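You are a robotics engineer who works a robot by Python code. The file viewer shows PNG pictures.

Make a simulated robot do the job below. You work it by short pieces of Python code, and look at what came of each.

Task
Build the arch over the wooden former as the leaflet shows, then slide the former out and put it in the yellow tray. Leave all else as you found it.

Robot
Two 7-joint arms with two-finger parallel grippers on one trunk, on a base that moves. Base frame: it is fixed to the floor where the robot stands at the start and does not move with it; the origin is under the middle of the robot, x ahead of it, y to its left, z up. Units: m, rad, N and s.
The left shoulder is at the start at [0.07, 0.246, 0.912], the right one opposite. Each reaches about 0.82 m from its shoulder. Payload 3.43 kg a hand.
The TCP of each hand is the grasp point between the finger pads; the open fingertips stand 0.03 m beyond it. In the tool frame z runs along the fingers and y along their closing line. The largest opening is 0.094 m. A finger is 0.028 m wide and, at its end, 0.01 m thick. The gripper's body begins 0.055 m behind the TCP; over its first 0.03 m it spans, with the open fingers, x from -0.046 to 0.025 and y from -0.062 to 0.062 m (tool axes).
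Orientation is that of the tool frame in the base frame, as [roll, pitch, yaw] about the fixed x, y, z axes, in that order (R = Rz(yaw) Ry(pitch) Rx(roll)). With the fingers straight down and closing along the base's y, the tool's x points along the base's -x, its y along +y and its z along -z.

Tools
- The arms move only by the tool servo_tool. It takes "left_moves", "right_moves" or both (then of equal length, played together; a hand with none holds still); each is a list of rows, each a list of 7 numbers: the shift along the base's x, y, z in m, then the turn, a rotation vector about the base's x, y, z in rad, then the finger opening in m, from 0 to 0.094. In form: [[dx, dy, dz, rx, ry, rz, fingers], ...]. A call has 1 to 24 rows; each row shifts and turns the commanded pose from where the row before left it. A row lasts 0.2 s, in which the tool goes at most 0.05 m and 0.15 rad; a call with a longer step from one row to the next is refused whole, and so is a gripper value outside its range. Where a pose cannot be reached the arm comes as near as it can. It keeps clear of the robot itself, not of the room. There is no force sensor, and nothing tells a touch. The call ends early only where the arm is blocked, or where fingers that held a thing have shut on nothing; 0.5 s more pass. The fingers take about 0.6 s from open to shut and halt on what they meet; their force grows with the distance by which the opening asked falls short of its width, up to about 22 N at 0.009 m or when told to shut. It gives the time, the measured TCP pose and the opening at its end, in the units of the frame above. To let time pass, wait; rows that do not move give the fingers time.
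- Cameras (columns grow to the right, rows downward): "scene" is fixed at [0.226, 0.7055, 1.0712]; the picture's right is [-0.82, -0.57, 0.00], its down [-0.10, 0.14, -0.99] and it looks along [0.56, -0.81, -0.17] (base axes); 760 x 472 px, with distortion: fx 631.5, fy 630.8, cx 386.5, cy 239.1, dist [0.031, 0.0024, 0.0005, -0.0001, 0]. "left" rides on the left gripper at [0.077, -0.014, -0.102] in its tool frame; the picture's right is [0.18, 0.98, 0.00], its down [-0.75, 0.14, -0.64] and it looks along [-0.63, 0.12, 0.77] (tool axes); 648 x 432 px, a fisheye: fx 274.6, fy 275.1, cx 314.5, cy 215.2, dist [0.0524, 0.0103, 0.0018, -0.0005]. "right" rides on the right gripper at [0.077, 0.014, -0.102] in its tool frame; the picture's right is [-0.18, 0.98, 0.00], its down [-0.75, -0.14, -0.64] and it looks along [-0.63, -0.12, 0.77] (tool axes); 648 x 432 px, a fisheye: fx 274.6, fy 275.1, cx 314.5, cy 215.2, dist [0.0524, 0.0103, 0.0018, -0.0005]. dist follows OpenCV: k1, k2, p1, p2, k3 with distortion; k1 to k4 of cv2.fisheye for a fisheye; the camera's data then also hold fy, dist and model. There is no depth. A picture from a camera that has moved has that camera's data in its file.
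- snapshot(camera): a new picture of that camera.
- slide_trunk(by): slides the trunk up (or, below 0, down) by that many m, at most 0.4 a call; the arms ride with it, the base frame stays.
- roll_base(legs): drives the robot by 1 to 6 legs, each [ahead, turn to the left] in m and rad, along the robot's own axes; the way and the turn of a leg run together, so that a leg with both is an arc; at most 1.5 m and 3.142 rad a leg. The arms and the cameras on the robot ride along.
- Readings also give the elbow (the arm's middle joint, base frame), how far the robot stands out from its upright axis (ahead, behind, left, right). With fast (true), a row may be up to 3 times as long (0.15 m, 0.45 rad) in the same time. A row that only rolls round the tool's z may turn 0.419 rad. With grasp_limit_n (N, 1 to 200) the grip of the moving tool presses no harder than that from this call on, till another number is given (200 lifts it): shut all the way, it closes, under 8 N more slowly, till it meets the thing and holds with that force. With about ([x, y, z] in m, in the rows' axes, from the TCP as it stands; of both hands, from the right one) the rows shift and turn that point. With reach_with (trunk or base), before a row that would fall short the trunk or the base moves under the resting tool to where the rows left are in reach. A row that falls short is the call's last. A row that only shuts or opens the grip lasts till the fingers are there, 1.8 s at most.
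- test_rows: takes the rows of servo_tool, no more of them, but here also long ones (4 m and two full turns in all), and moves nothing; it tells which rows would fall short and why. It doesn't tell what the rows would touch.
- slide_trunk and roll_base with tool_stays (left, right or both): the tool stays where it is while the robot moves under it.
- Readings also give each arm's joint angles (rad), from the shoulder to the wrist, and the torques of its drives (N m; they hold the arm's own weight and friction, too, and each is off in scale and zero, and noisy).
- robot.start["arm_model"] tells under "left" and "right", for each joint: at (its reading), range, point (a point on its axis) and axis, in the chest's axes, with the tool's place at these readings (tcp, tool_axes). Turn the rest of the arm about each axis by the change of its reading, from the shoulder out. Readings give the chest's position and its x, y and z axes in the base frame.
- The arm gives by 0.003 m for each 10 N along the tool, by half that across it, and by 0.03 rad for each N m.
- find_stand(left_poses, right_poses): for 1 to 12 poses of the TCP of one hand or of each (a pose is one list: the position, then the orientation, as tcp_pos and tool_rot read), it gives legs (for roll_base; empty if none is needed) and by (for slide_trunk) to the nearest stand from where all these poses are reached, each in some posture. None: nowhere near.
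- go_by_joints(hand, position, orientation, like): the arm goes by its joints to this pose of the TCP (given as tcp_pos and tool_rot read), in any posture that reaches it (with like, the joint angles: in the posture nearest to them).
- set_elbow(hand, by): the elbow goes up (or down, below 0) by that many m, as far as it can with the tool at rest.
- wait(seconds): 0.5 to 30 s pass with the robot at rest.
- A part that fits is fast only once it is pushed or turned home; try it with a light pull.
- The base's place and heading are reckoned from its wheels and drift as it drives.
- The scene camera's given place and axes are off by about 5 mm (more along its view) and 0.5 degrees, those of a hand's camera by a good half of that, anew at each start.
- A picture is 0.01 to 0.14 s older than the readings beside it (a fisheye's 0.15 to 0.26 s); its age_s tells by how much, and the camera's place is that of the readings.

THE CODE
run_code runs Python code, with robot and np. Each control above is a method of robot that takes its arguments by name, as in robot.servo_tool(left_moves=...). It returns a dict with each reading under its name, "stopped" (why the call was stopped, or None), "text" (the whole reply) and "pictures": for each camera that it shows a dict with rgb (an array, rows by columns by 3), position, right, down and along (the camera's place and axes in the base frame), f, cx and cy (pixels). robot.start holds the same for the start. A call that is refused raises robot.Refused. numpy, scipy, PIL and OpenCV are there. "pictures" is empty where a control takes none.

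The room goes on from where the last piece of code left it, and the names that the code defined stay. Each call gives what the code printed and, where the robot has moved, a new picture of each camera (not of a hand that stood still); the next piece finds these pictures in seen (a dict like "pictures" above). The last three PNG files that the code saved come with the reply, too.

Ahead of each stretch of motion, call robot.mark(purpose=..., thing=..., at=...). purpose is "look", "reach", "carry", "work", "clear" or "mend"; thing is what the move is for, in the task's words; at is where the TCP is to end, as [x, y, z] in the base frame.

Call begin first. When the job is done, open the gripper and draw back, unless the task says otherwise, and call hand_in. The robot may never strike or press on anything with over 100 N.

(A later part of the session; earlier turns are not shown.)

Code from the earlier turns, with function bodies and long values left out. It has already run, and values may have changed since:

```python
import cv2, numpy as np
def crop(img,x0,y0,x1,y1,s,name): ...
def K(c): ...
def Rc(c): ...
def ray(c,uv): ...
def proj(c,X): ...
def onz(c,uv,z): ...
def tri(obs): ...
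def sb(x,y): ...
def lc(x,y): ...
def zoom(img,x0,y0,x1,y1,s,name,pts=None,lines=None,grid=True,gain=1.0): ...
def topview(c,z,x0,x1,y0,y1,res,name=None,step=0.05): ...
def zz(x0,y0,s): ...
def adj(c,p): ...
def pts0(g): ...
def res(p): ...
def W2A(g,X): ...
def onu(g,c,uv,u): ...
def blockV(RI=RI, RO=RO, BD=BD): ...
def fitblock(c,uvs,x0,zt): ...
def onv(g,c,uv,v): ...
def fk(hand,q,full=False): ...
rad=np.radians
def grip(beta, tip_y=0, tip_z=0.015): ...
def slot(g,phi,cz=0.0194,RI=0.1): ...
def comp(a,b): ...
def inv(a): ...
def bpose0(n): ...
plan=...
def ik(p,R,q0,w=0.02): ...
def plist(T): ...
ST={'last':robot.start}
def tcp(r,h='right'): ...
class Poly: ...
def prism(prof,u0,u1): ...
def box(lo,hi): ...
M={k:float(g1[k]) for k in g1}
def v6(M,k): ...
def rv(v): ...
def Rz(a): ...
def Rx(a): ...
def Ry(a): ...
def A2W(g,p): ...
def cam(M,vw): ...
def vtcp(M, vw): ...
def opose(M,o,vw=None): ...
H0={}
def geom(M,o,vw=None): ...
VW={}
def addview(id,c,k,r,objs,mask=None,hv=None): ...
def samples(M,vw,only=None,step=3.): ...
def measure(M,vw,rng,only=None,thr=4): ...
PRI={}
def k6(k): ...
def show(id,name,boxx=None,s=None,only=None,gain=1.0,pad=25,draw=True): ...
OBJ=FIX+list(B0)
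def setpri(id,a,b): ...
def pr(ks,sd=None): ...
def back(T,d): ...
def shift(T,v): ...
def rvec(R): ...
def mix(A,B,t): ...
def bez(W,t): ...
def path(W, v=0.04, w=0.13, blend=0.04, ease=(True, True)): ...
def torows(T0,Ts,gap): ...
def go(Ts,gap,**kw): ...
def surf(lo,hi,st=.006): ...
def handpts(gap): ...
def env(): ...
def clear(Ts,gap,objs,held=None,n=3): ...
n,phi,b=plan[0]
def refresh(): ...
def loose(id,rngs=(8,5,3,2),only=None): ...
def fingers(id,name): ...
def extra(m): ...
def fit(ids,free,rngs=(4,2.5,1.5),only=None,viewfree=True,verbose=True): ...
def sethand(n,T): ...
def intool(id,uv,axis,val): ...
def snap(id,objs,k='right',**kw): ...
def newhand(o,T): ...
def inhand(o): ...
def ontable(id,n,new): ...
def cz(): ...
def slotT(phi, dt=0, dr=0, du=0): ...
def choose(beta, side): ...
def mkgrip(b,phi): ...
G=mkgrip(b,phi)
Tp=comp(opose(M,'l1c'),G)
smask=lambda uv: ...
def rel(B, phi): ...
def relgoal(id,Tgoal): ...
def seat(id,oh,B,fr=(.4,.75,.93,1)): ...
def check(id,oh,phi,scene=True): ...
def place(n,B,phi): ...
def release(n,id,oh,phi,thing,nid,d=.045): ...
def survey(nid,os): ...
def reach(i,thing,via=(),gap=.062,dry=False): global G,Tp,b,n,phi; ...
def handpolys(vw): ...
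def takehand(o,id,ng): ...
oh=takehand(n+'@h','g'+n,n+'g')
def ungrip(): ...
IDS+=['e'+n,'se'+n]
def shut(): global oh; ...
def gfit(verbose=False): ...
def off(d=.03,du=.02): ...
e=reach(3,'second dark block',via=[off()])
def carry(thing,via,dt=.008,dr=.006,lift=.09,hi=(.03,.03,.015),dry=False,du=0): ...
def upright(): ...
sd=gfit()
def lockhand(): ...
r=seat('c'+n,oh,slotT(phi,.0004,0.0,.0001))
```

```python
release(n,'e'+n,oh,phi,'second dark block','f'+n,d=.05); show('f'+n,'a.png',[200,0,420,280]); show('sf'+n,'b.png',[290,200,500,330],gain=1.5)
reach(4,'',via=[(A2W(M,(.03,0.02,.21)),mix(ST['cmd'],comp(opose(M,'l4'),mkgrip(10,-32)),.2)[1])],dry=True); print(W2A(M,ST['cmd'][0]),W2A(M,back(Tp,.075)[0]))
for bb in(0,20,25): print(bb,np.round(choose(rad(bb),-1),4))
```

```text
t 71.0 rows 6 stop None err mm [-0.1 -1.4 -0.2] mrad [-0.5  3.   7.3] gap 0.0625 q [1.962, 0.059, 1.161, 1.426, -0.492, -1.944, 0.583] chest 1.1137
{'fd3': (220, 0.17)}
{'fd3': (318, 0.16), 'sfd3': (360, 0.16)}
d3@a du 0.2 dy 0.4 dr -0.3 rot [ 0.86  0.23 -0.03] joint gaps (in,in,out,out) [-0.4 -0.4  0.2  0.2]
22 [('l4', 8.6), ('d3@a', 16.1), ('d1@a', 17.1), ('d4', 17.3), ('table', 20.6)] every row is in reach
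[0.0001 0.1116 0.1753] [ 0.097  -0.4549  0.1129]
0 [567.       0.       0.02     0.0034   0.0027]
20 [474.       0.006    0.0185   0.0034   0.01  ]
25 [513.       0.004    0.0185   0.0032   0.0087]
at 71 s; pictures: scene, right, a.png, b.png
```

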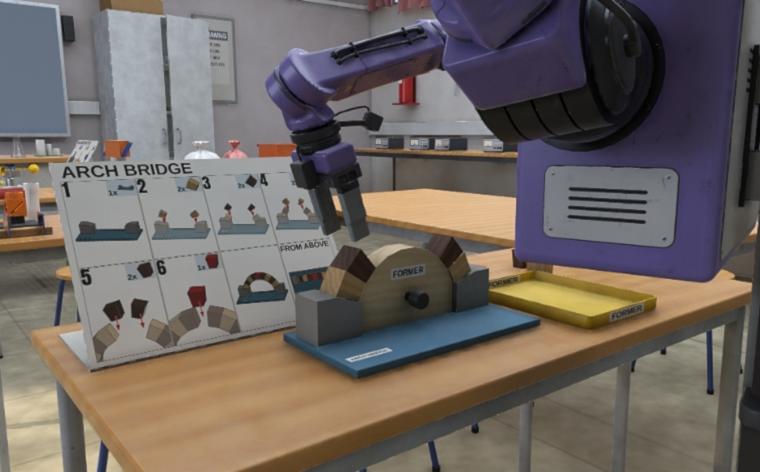

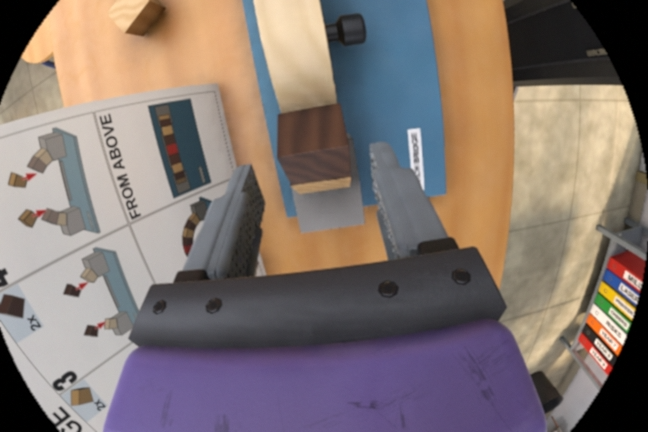

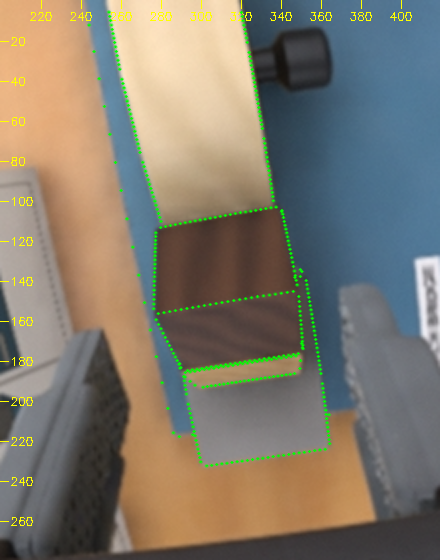

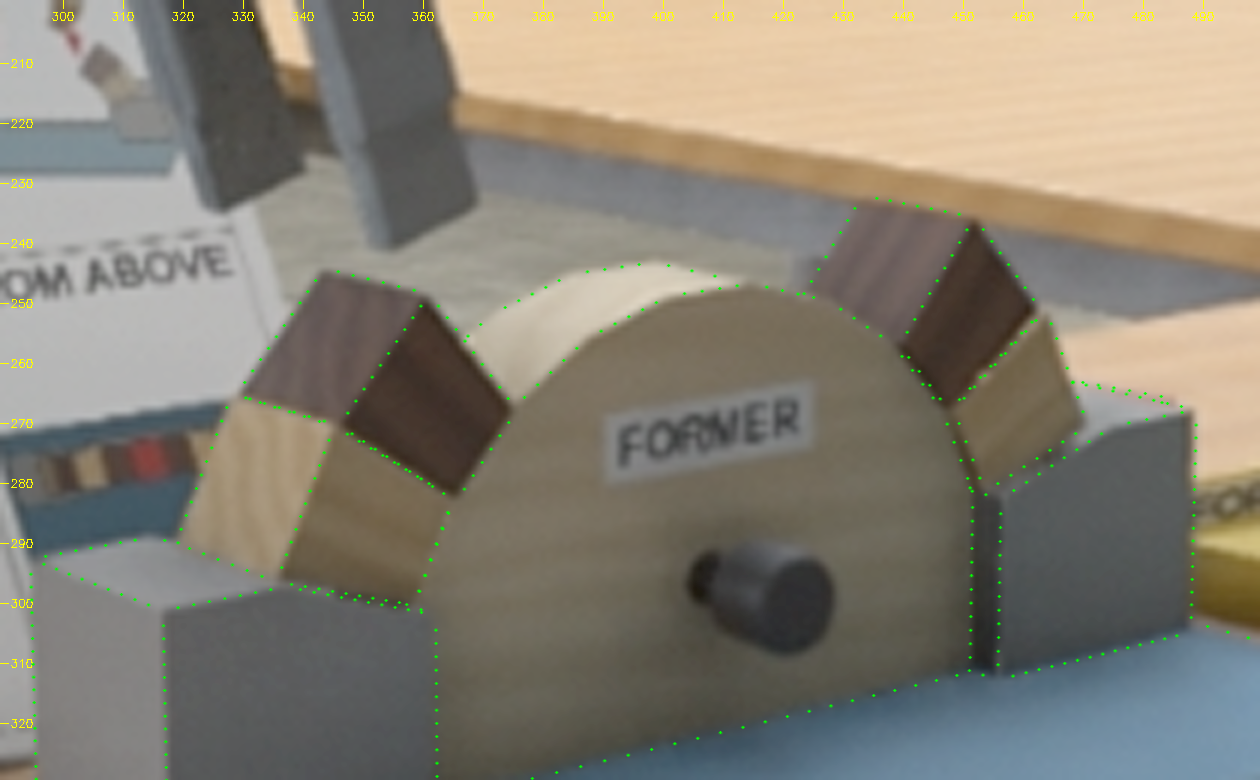

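```python
plan[4]=('l4',-32,25)
e=reach(4,'third light block',via=[(A2W(M,(.05,-0.04,.225)),mix(ST['cmd'],comp(opose(M,'l4'),mkgrip(25,-32)),.3)[1])])
if e<.0025: shut(); show('g'+n,'a.png')
else: show('p'+n,'a.png')
```

```text
21 [('l4', 8.6), ('table', 12.6), ('d3@a', 15.3), ('tray', 18.2), ('d4', 20.2)] every row is in reach
t 75.6 rows 21 stop None err mm [ 0.  -1.9  0.4] mrad [-0.6  0.6 -1.3] gap 0.0625 q [2.007, 1.597, 0.761, 1.812, -1.559, -1.696, -0.532] chest 1.1114
{'pl4': (236, 0.15)}
view [ 0.0001 -0.0001 -0.0014  0.0019 -0.0014  0.0001] block off plan (tool mm) [-2.7 -0.   0.8] [ 0.1801  0.1103 -0.0621]
at 76 s; pictures: scene, right, a.png
```

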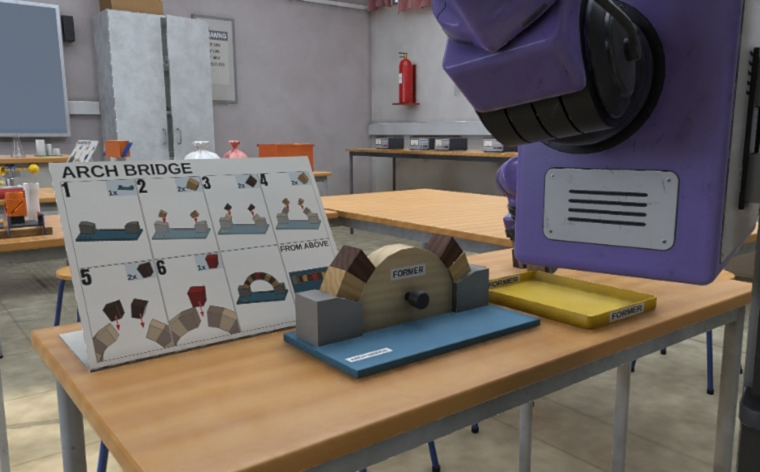

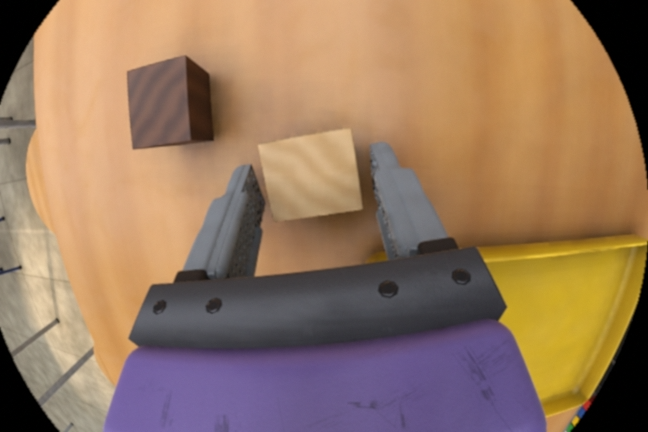

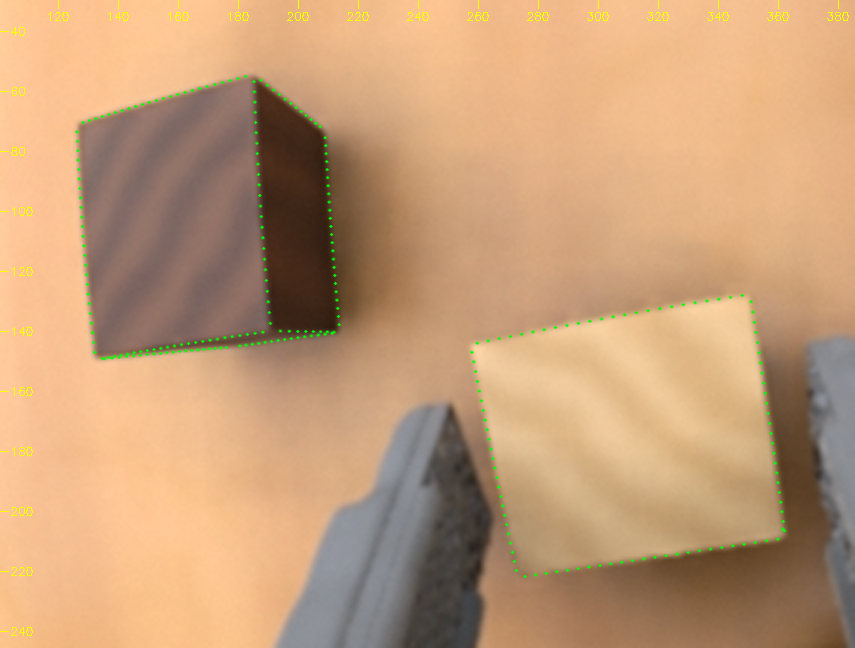

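```python
ST['cmd']=shift(ST['cmd'],[-.0003,-.0012,.0006])
def shut():
    global oh
    C=ST['cmd']; T=(relgoal('p'+n,comp(opose(M,n),G))[0],C[1])
    if np.linalg.norm(T[0]-C[0])<.0012: T=C
    r=go([T,T,T,T],[.054,.048,.042,0.0]); OBJ.remove(n); id='g'+n; ex=ontable(id,n,n+'g'); snap(id,OBJ+[n+'g'])
    if samples(M,VW[id],OBJ): setpri(id,.001,.0015); fit([id],[],rngs=(5,3,2),only=OBJ)
    fit([id],ex,rngs=(5,3,2,1.5),viewfree=False)
    oh=takehand(n+'@h',id,n+'g'); print(inv(G)[0],upright()); assert .0435<r['right_finger_gap']<.0455
shut()
carry('third light block',[],hi=(.025,.03,.02),lift=.12)
show('c'+n,'a.png'); show('sc'+n,'b.png',[390,190,490,290],gain=1.5)
```

```text
t 77.1 rows 4 stop None err mm [ 1.3 -0.2 -0. ] mrad [-0.6  0.6 -1.3] gap 0.0442 q [2.004, 1.588, 0.757, 1.813, -1.559, -1.693, -0.522] chest 1.1114
{'gl4': (141, 0.13)}
{'gl4': (205, 0.15)}
{'gl4': (216, 0.15)}
l4@h.0=-0.0040(0.6)  l4@h.1=-0.0002(0.2)  l4@h.2=0.0474(0.4)  l4@h.3=-0.0004(2.9)  l4@h.4=-0.0006(16.3)  l4@h.5=-0.0001(2.7)
bottom corners above table [0.1 0.  0.  0.1]
[-0.0042  0.      0.0485] -0.0009027582727926543
18 [('former', 7.9), ('d1@a', 8.5), ('d4', 33.1)] [('d1@a', 24.3), ('l1@a', 41.8), ('d4', 56.3), ('former', 66.3)] every row is in reach [-0.0002 -0.0589  0.2122]
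t 81.3 rows 18 stop None err mm [ 0.  -1.4 -0.5] mrad [1.7 0.5 0.6] gap 0.0442 q [1.97, 0.983, 1.178, 2.187, -0.963, -1.522, 0.319] chest 1.112
[9.46, -0.54, 9.53, -1.01, -0.15, 0.05, -0.11]
{'cl4': (355, 0.19)}
{'cl4': (423, 0.16), 'scl4': (373, 0.17)}
view [-0.0006  0.0013  0.0003  0.0001  0.0003  0.0006] slip [ 0.0005  0.0002 -0.0003  0.0004  0.      0.    ]
du 0.7 dy 7.8 dr 7.7 rot [0.06 0.1  0.05] joint gaps (in,in,out,out) [8.8 8.8 8.7 8.8]
at 81 s; pictures: scene, right, a.png, b.png
```

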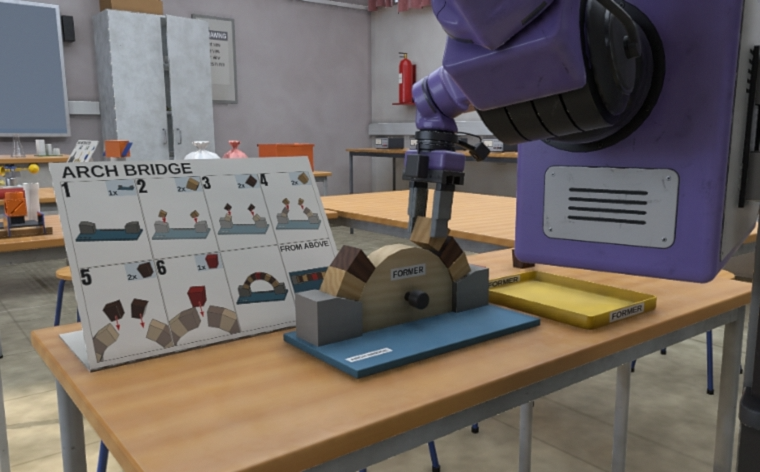

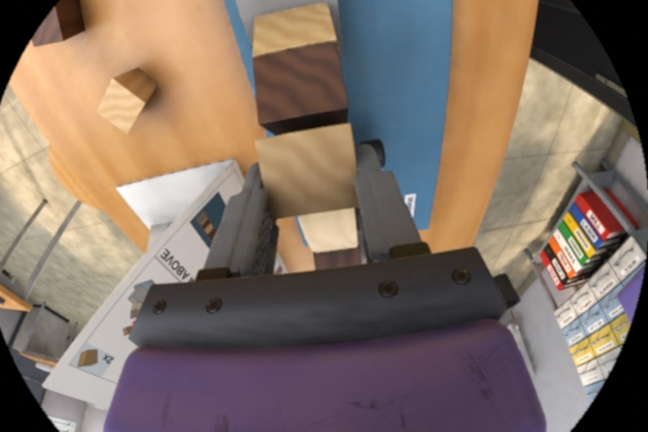

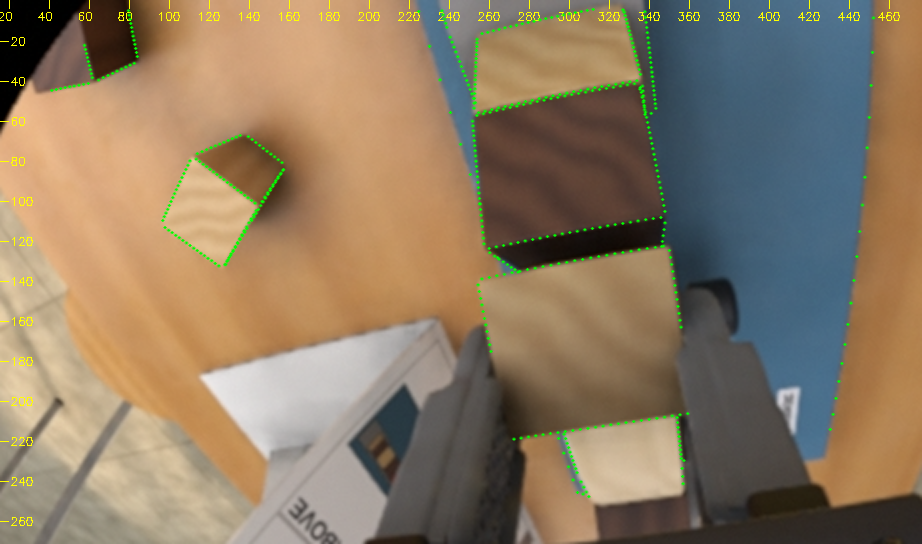

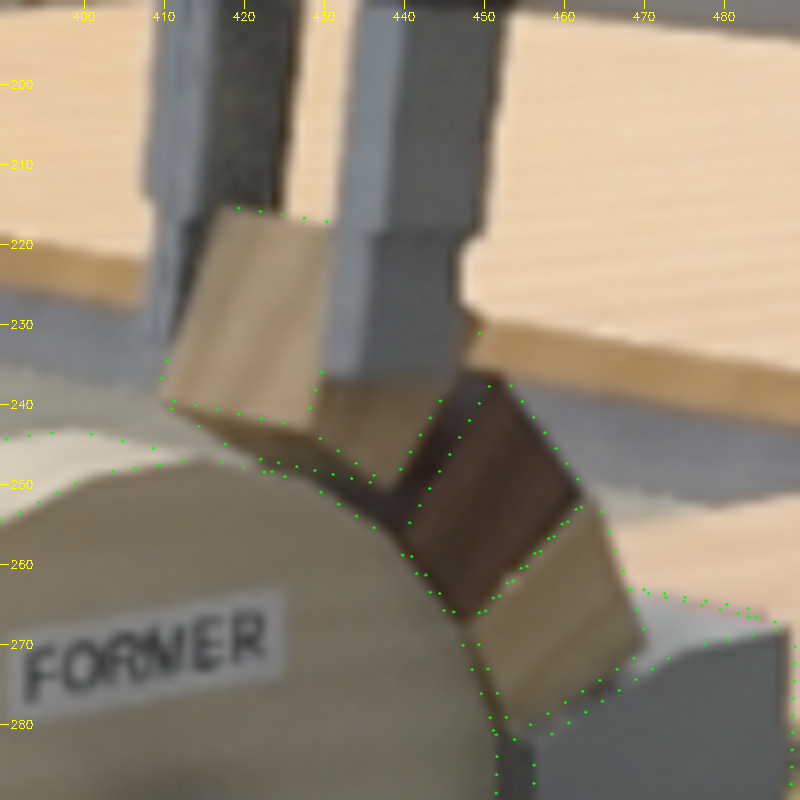

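```python
sd=gfit(); rel(opose(M,oh,VW['c'+n]),phi)
lockhand(); r=seat('c'+n,oh,slotT(phi,.0002,-.0002,-.0003)); print(r['right_joint torques'])
check('e'+n,oh,phi); show('e'+n,'a.png',[200,0,420,260],draw=False,gain=1.3); show('se'+n,'b.png',[390,190,490,290],gain=1.5,draw=False)
```

```text
x=0.7569(0.2)  y=-0.1036(0.2)  z=0.7730(0.3)  yaw=-0.3007(0.7)  vi=0.0951(0.2)  hi=0.0511(0.3)  fR=0.0989(0.3)  fc=0.0206(0.3)  fu=0.0001(0.1)  fv=0.0000(0.2)  zt=0.7594(0.3)  RI=0.0992(0.1)  RO=0.1408(0.1)
l1@a du -0.8 dy 0.3 dr 0.5 rot [-0.37 -0.11 -0.05] joint gaps (in,in,out,out) [0.4 0.4 0.7 0.6]
l2@a du 1.3 dy -0.5 dr 0.3 rot [-0.27  0.18 -0.39] joint gaps (in,in,out,out) [0.4 0.6 0.2 0.4]
d1@a du 0.1 dy -1.0 dr -0.1 rot [-1.91 -0.55 -0.05] joint gaps (in,in,out,out) [-0.9 -0.9  0.5  0.5]
d3@a du 0.2 dy 0.4 dr -0.3 rot [0.78 0.27 0.04] joint gaps (in,in,out,out) [-0.4 -0.4  0.2  0.1]
du 0.7 dy 7.9 dr 7.7 rot [0.05 0.1  0.05] joint gaps (in,in,out,out) [8.9 8.9 8.8 8.8]
t 82.3 rows 4 stop None err mm [-0.2 -1.7 -0.1] mrad [4.8 0.7 2.3] gap 0.0442 q [1.955, 0.99, 1.162, 2.196, -0.998, -1.499, 0.314] chest 1.112
[9.49, 0.26, 9.29, -0.2, -0.14, -0.08, -0.09]
{'el4': (355, 0.2)}
{'el4': (425, 0.18), 'sel4': (367, 0.17)}
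view [ 0.      0.0012  0.0009  0.0013 -0.001   0.0002] slip [-0.0002 -0.      0.0001 -0.0001  0.0006  0.0001]
du -0.2 dy 0.9 dr -0.1 rot [0.2  0.04 0.04] joint gaps (in,in,out,out) [0.9 0.9 0.8 0.8]
at 82 s; pictures: scene, right, a.png, b.png
```

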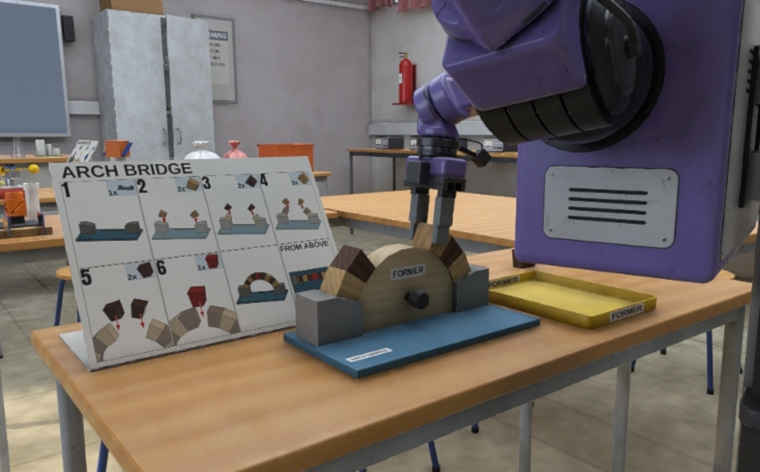

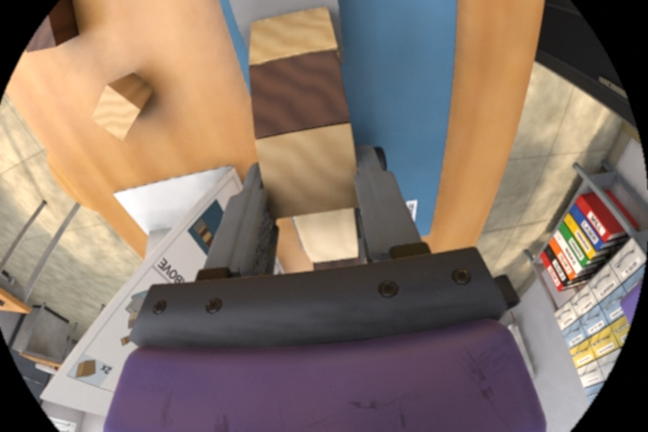

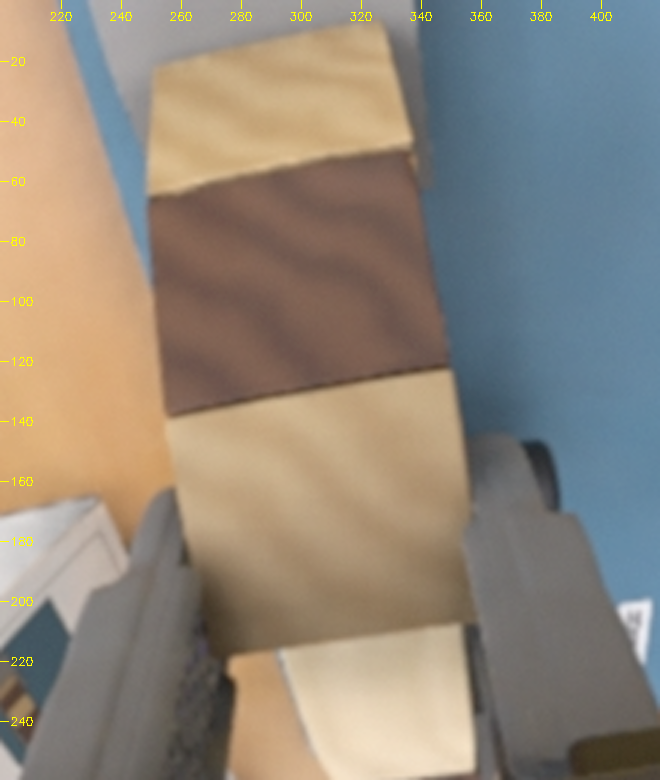

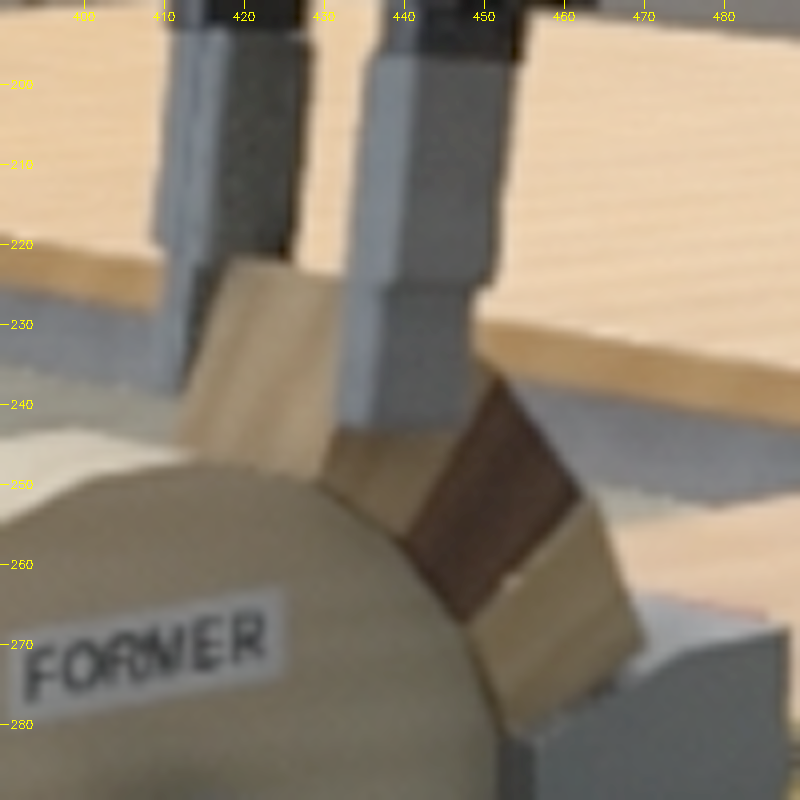

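```python
def release(n,id,oh,phi,thing,nid,d=.045,goal=None):
    B=opose(M,oh,VW[id]); T=ST['cmd']
    if goal is not None:
        Tg=(relgoal(id,comp((goal[0],B[1]),inv(inhand(oh))))[0],T[1]); print('snug',(Tg[0]-T[0])*1e3); B=shift(B,Tg[0]-T[0]); T=Tg; r=go([T],0.0); print(r['right_joint torques'])
    robot.mark(purpose='clear',thing=thing,at=[float(x) for x in back(T,d)[0]])
    go([T,T,T,back(T,d*.15),back(T,d*.55),back(T,d)],[.048,.054,.062,.062,.062,.062])
    o=place(n,B,phi); survey(nid,[o]); return o
release(n,'e'+n,oh,phi,'third light block','f'+n,goal=slotT(phi,.0003,-.0003,-.0002)); show('f'+n,'a.png',[200,0,420,260],draw=False,gain=1.3); show('sf'+n,'b.png',[290,200,500,330],gain=1.5)
plan[5]=('l3',32,-25)
reach(5,'',via=[off()],dry=True); print(W2A(M,ST['cmd'][0]),W2A(M,back(Tp,.075)[0]))
```

```text
snug [-0.1524 -0.421  -0.5151]
t 82.6 rows 1 stop None err mm [-0.2 -1.3  0.3] mrad [ 2.2 -0.8  2. ] gap 0.0442 q [1.955, 0.99, 1.162, 2.196, -0.998, -1.499, 0.314] chest 1.112
[9.59, -0.02, 9.3, -0.45, -0.01, -0.11, -0.09]
t 84.5 rows 6 stop None err mm [ 0.2  0.6 -0.6] mrad [ 4.1 -1.4  2. ] gap 0.062 q [2.066, 1.011, 1.182, 2.197, -0.852, -1.588, 0.319] chest 1.112
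{'fl4': (389, 0.15)}
{'fl4': (470, 0.23), 'sfl4': (384, 0.17)}
l4@a du -0.5 dy 0.3 dr -0.2 rot [-0.44 -0.01 -0.09] joint gaps (in,in,out,out) [0.3 0.3 0.6 0.6]
12 [('l3', 8.6), ('table', 12.6), ('l4@a', 23.2), ('d1@a', 23.5), ('d2', 28.9)] every row is in reach
[-0.0014 -0.0673  0.1945] [ 0.2013 -0.1395  0.1001]
at 85 s; pictures: scene, right, a.png, b.png
```

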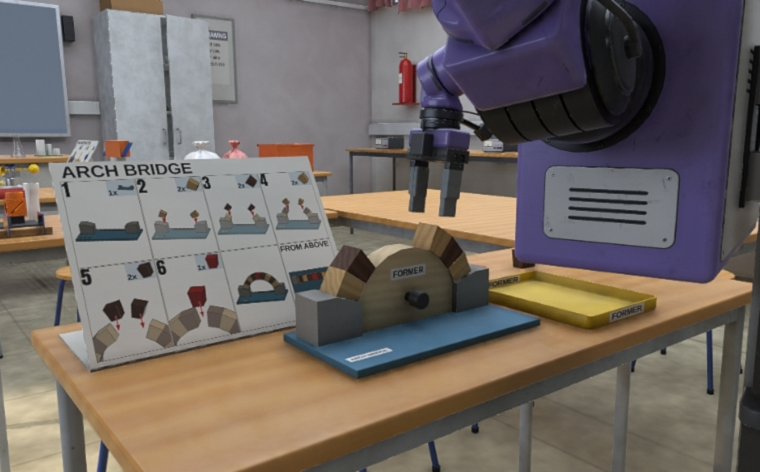

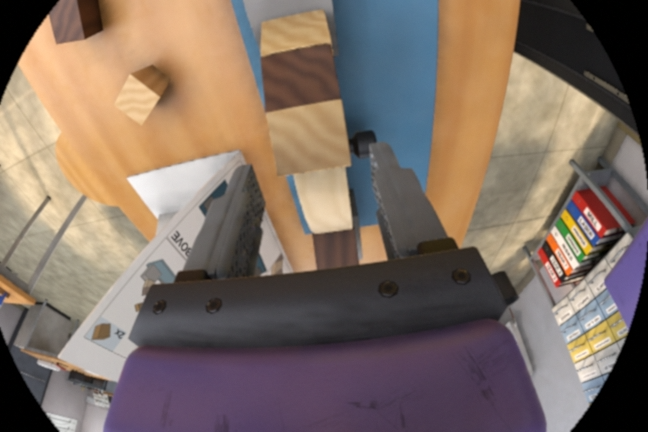

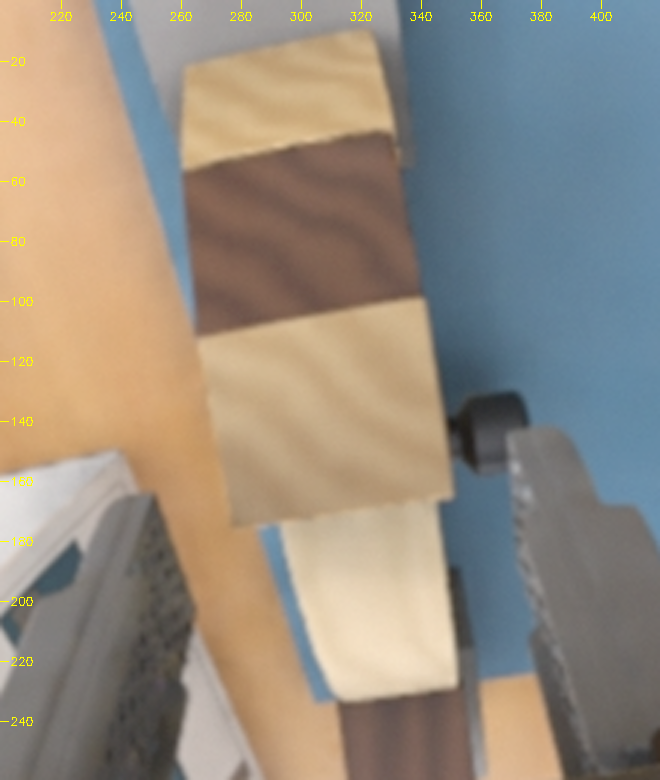

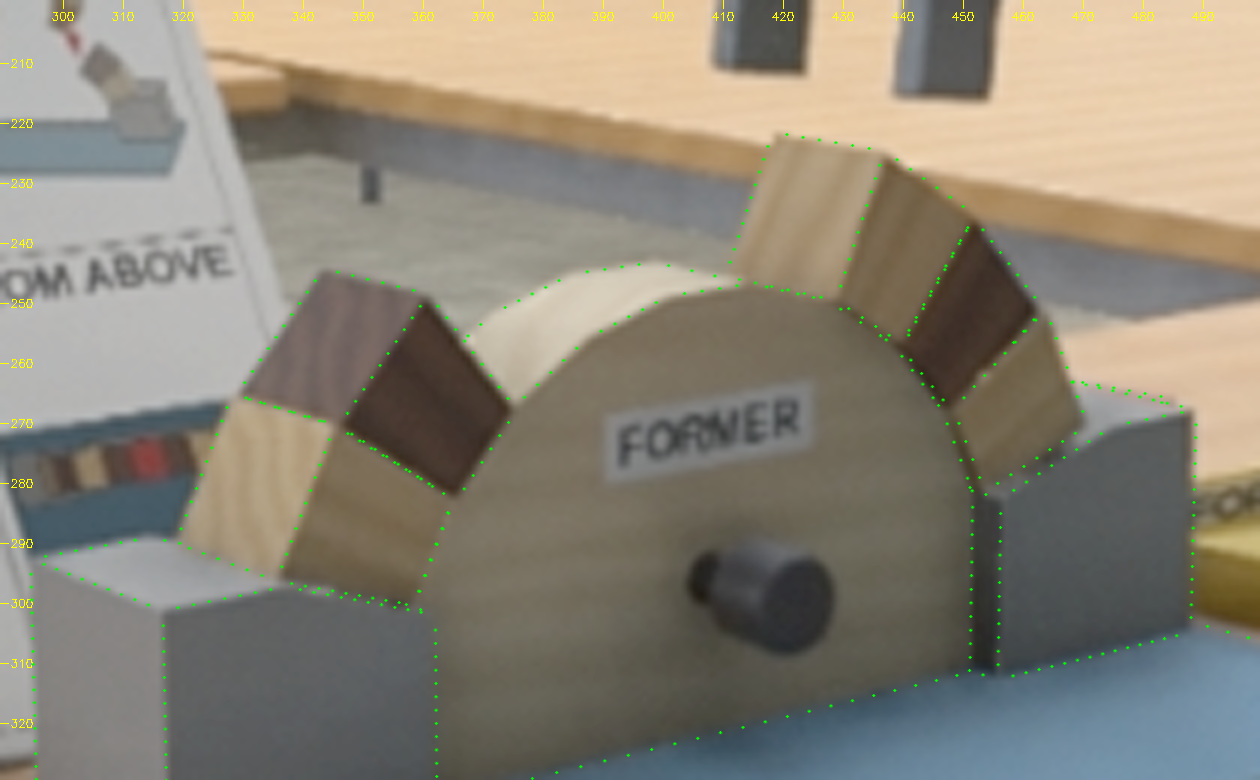

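```python
e=reach(5,'fourth light block',via=[off()]); assert e<.005
shut()
carry('fourth light block',[((.07,-0.0,.225),.7)],hi=(.025,.03,.015),lift=.14,du=.0003)
show('c'+n,'a.png'); show('sc'+n,'b.png',[320,190,440,290],gain=1.5)
```

```text
12 [('l3', 8.6), ('table', 12.6), ('l4@a', 23.2), ('d1@a', 23.5), ('d2', 28.9)] every row is in reach
t 87.3 rows 12 stop None err mm [-0.1 -0.7  0.8] mrad [-2.1  2.8  0.1] gap 0.062 q [1.45, 0.815, 1.351, 1.203, -0.66, -1.45, -1.154] chest 1.1125
{'pl3': (334, 0.28)}
view [-0.0014 -0.0003 -0.0012  0.002  -0.0001 -0.0006] block off plan (tool mm) [-0.4  0.7  1.6] [ 0.1755  0.0286 -0.0709]
t 88.7 rows 4 stop None err mm [ 0.7  0.1 -0.1] mrad [-4.2  3.3 -1.5] gap 0.0441 q [1.449, 0.817, 1.347, 1.206, -0.661, -1.445, -1.154] chest 1.1125
{'gl3': (232, 0.22)}
{'gl3': (284, 0.22)}
{'gl3': (299, 0.19)}
l3@h.0=0.0043(0.6)  l3@h.1=-0.0002(0.2)  l3@h.2=0.0471(0.7)  l3@h.3=-0.0002(2.9)  l3@h.4=-0.0144(6.5)  l3@h.5=-0.0003(2.9)
bottom corners above table [-0.2 -0.4 -0.1  0.1]
[0.0042 0.     0.0485] -0.0025227246639900427
15 [('former', 7.9), ('d3@a', 8.6), ('l2@a', 37.2)] [('leaflet', 37.8), ('l4@a', 38.6), ('former', 47.1), ('d2', 54.1)] every row is in reach [-0.0003  0.0599  0.2067]
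t 92.1 rows 15 stop None err mm [ 1.4 -1.3 -1.1] mrad [ 1.7  0.3 -0.3] gap 0.0441 q [2.049, 0.323, 1.086, 1.756, -0.686, -1.593, 0.447] chest 1.1141
[12.07, 2.47, 9.22, -3.31, -0.1, -0.31, -0.15]
{'cl3': (144, 0.11)}
{'cl3': (231, 0.13), 'scl3': (400, 0.17)}
view [ 0.0009  0.0019 -0.0005  0.0013 -0.0019  0.0002] slip [ 0.0001  0.0001 -0.0002  0.0002  0.0137  0.0001]
du 0.3 dy -7.7 dr 8.4 rot [-0.53  0.01  0.1 ] joint gaps (in,in,out,out) [8.9 8.8 8.5 8.4]
at 92 s; pictures: scene, right, a.png, b.png
```

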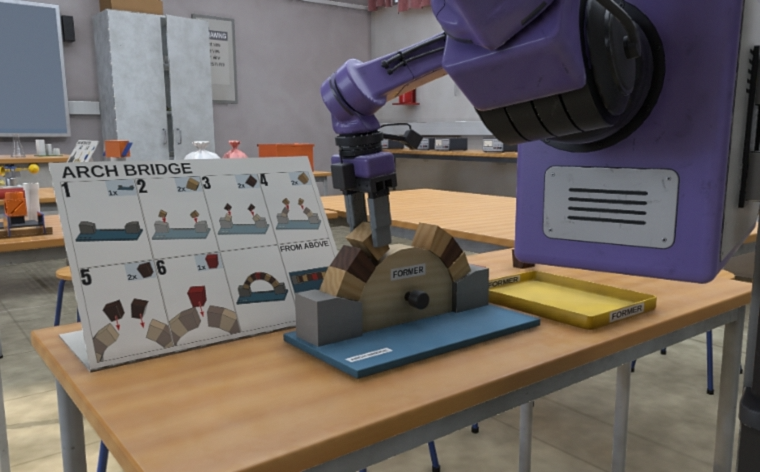

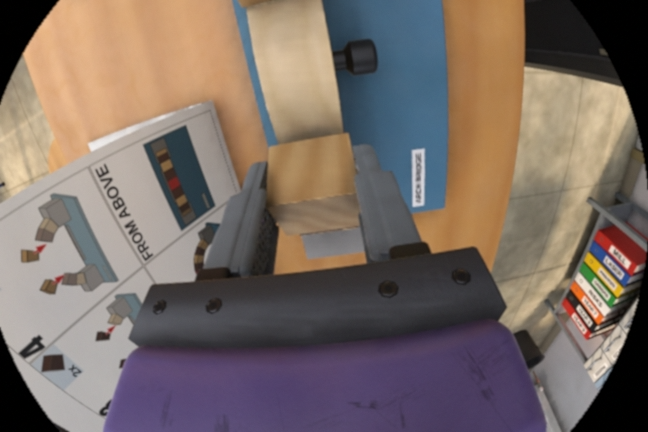

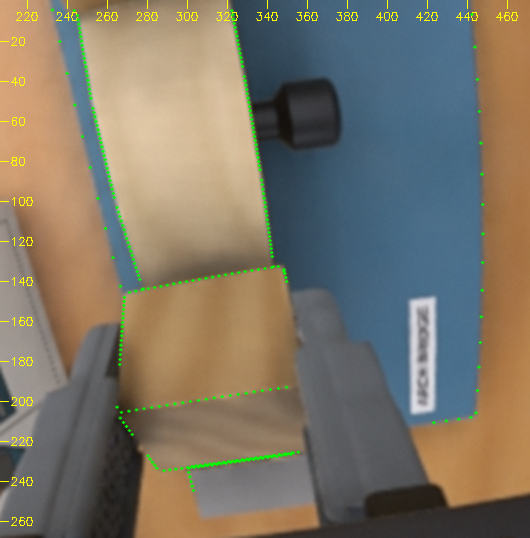

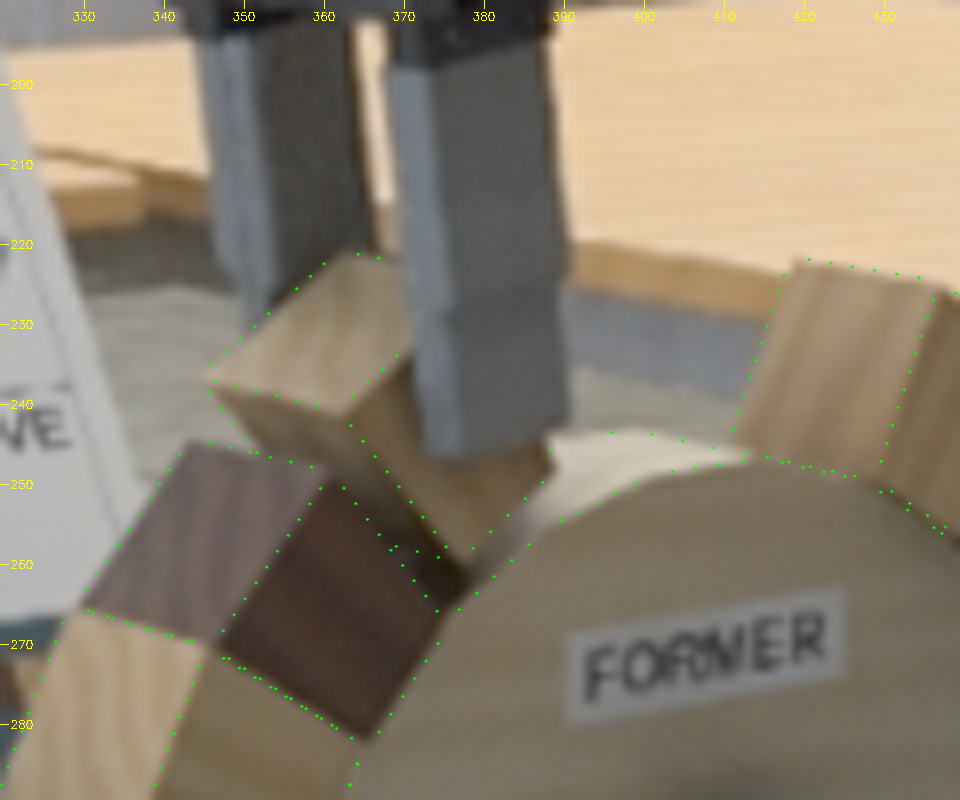

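```python
sd=gfit(); rel(opose(M,oh,VW['c'+n]),phi)
lockhand(); r=seat('c'+n,oh,slotT(phi,-.0002,-.0003,0)); print(r['right_joint torques'])
check('e'+n,oh,phi); show('e'+n,'a.png',[200,0,420,280],draw=False,gain=1.3); show('se'+n,'b.png',[320,190,440,290],gain=1.5,draw=False)
```

```text
x=0.7568(0.2)  y=-0.1036(0.2)  z=0.7732(0.3)  yaw=-0.3005(0.7)  vi=0.0951(0.2)  hi=0.0511(0.2)  fR=0.0989(0.3)  fc=0.0206(0.3)  fu=0.0001(0.1)  fv=-0.0000(0.2)  zt=0.7596(0.2)  RI=0.0992(0.1)  RO=0.1408(0.1)
l1@a du -0.9 dy 0.2 dr 0.6 rot [-0.44 -0.06 -0.06] joint gaps (in,in,out,out) [0.3 0.3 0.6 0.6]
l2@a du 1.3 dy -0.3 dr 0.2 rot [-0.12  0.28 -0.2 ] joint gaps (in,in,out,out) [0.3 0.4 0.2 0.3]
d1@a du 0.2 dy -1.1 dr -0.1 rot [-1.98 -0.68  0.  ] joint gaps (in,in,out,out) [-1.1 -1.   0.4  0.5]
d3@a du 0.2 dy 0.1 dr -0.2 rot [0.32 0.25 0.03] joint gaps (in,in,out,out) [-0.1 -0.2  0.1  0.1]
l4@a du -0.7 dy 0.3 dr -0.3 rot [-0.38  0.17 -0.1 ] joint gaps (in,in,out,out) [0.3 0.2 0.5 0.4]
du 0.3 dy -7.8 dr 8.4 rot [-0.54  0.02  0.08] joint gaps (in,in,out,out) [8.9 8.9 8.5 8.5]
t 93.1 rows 4 stop None err mm [ 1.2 -0.5  1.6] mrad [ 1.  -3.8  3.4] gap 0.0441 q [2.018, 0.323, 1.093, 1.754, -0.724, -1.58, 0.454] chest 1.1119
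[11.8, 2.56, 7.76, -1.64, -0.01, -0.31, -0.09]
{'el3': (167, 0.1)}
{'el3': (266, 0.17), 'sel3': (406, 0.15)}
view [-0.0001  0.0004  0.0003 -0.0001 -0.0026 -0.0011] slip [-0.0003 -0.0001  0.     -0.0001  0.0005  0.    ]
du 1.3 dy -0.5 dr -0.1 rot [-0.18 -0.16  0.04] joint gaps (in,in,out,out) [0.5 0.5 0.4 0.4]
at 93 s; pictures: scene, right, a.png, b.png
```

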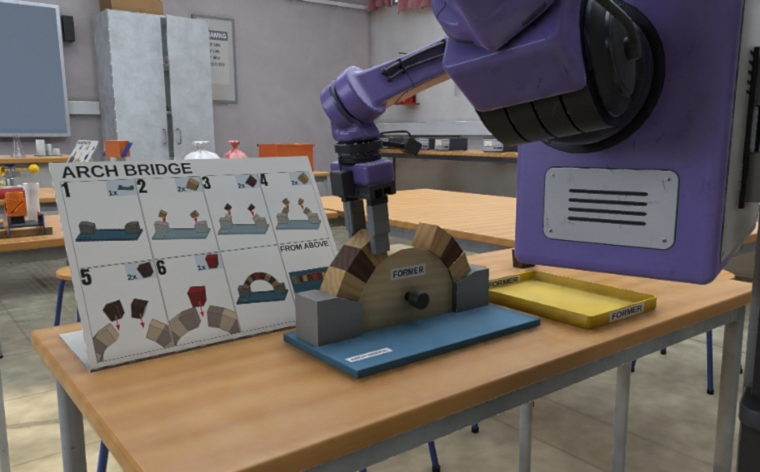

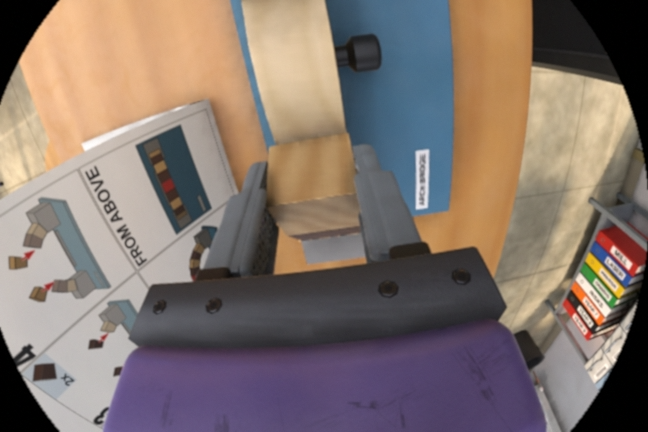

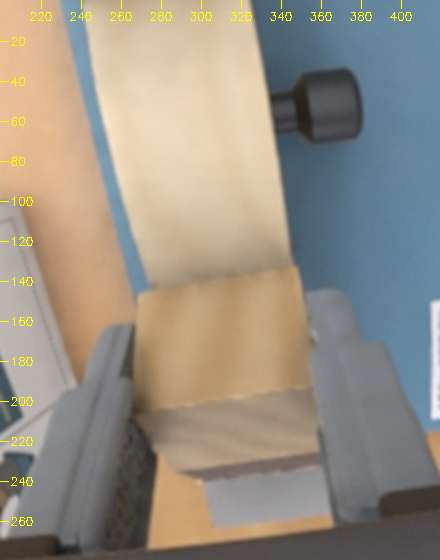

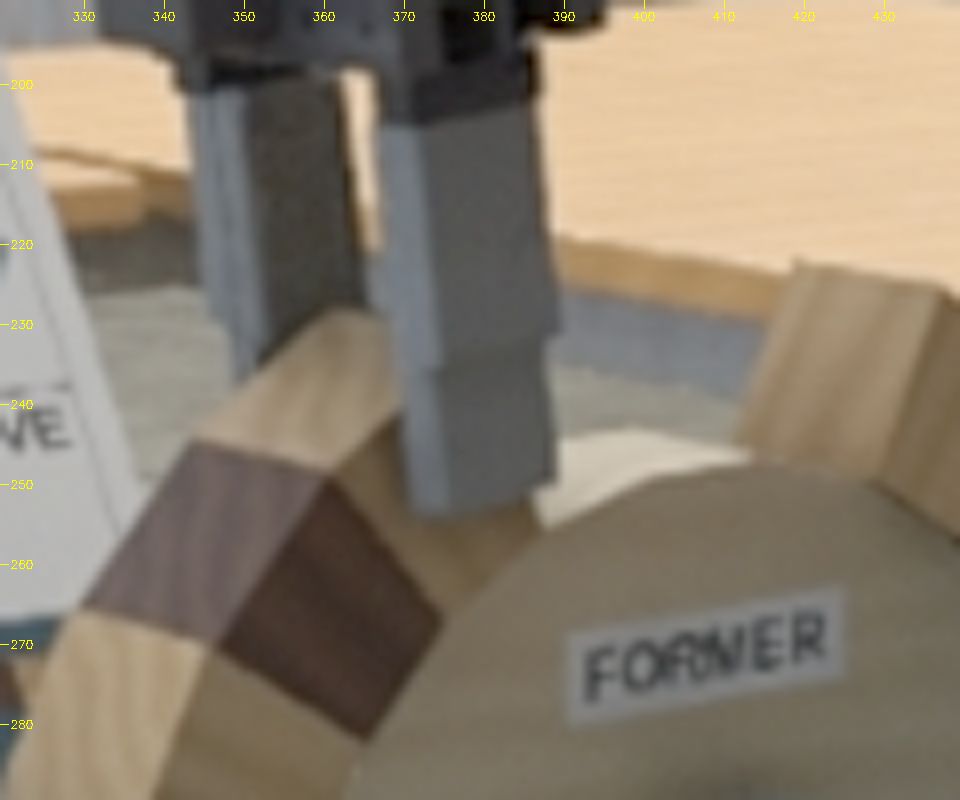

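```python
release(n,'e'+n,oh,phi,'fourth light block','f'+n,d=.05); show('f'+n,'a.png',[200,0,420,260],draw=False,gain=1.3); show('sf'+n,'b.png',[290,200,500,330],gain=1.5)
def mkgrip(b,phi):
    if b==0: return grip(0,-np.sign(phi)*.0015,.0205)
    c=choose(rad(b),np.sign(phi)); return grip(rad(b),c[1],c[2])
plan[7]=('d2',16,0)
via6=[(A2W(M,(.06,-0.02,.235)),mix(ST['cmd'],comp(opose(M,'d4'),mkgrip(0,-16)),.2)[1])]
reach(6,'',via=via6,dry=True); print(W2A(M,ST['cmd'][0]),W2A(M,back(Tp,.075)[0]))
```

```text
t 95.3 rows 6 stop None err mm [ 0.5 -0.5  0.4] mrad [-1.5 -2.   5.3] gap 0.0623 q [2.1, 0.318, 1.134, 1.724, -0.595, -1.677, 0.463] chest 1.1121
{'fl3': (202, 0.14)}
{'fl3': (295, 0.18), 'sfl3': (415, 0.15)}
l3@a du 0.8 dy -0.4 dr -0.0 rot [-0.43 -0.   -0.13] joint gaps (in,in,out,out) [ 0.3  0.4 -0.   0.1]
23 [('d4', 8.6), ('l3@a', 17.2), ('table', 20.5), ('l4@a', 30.5), ('d1@a', 36.7)] every row is in reach
[-0.0002  0.0684  0.1983] [ 0.1809 -0.5172  0.1119]
at 95 s; pictures: scene, right, a.png, b.png
```

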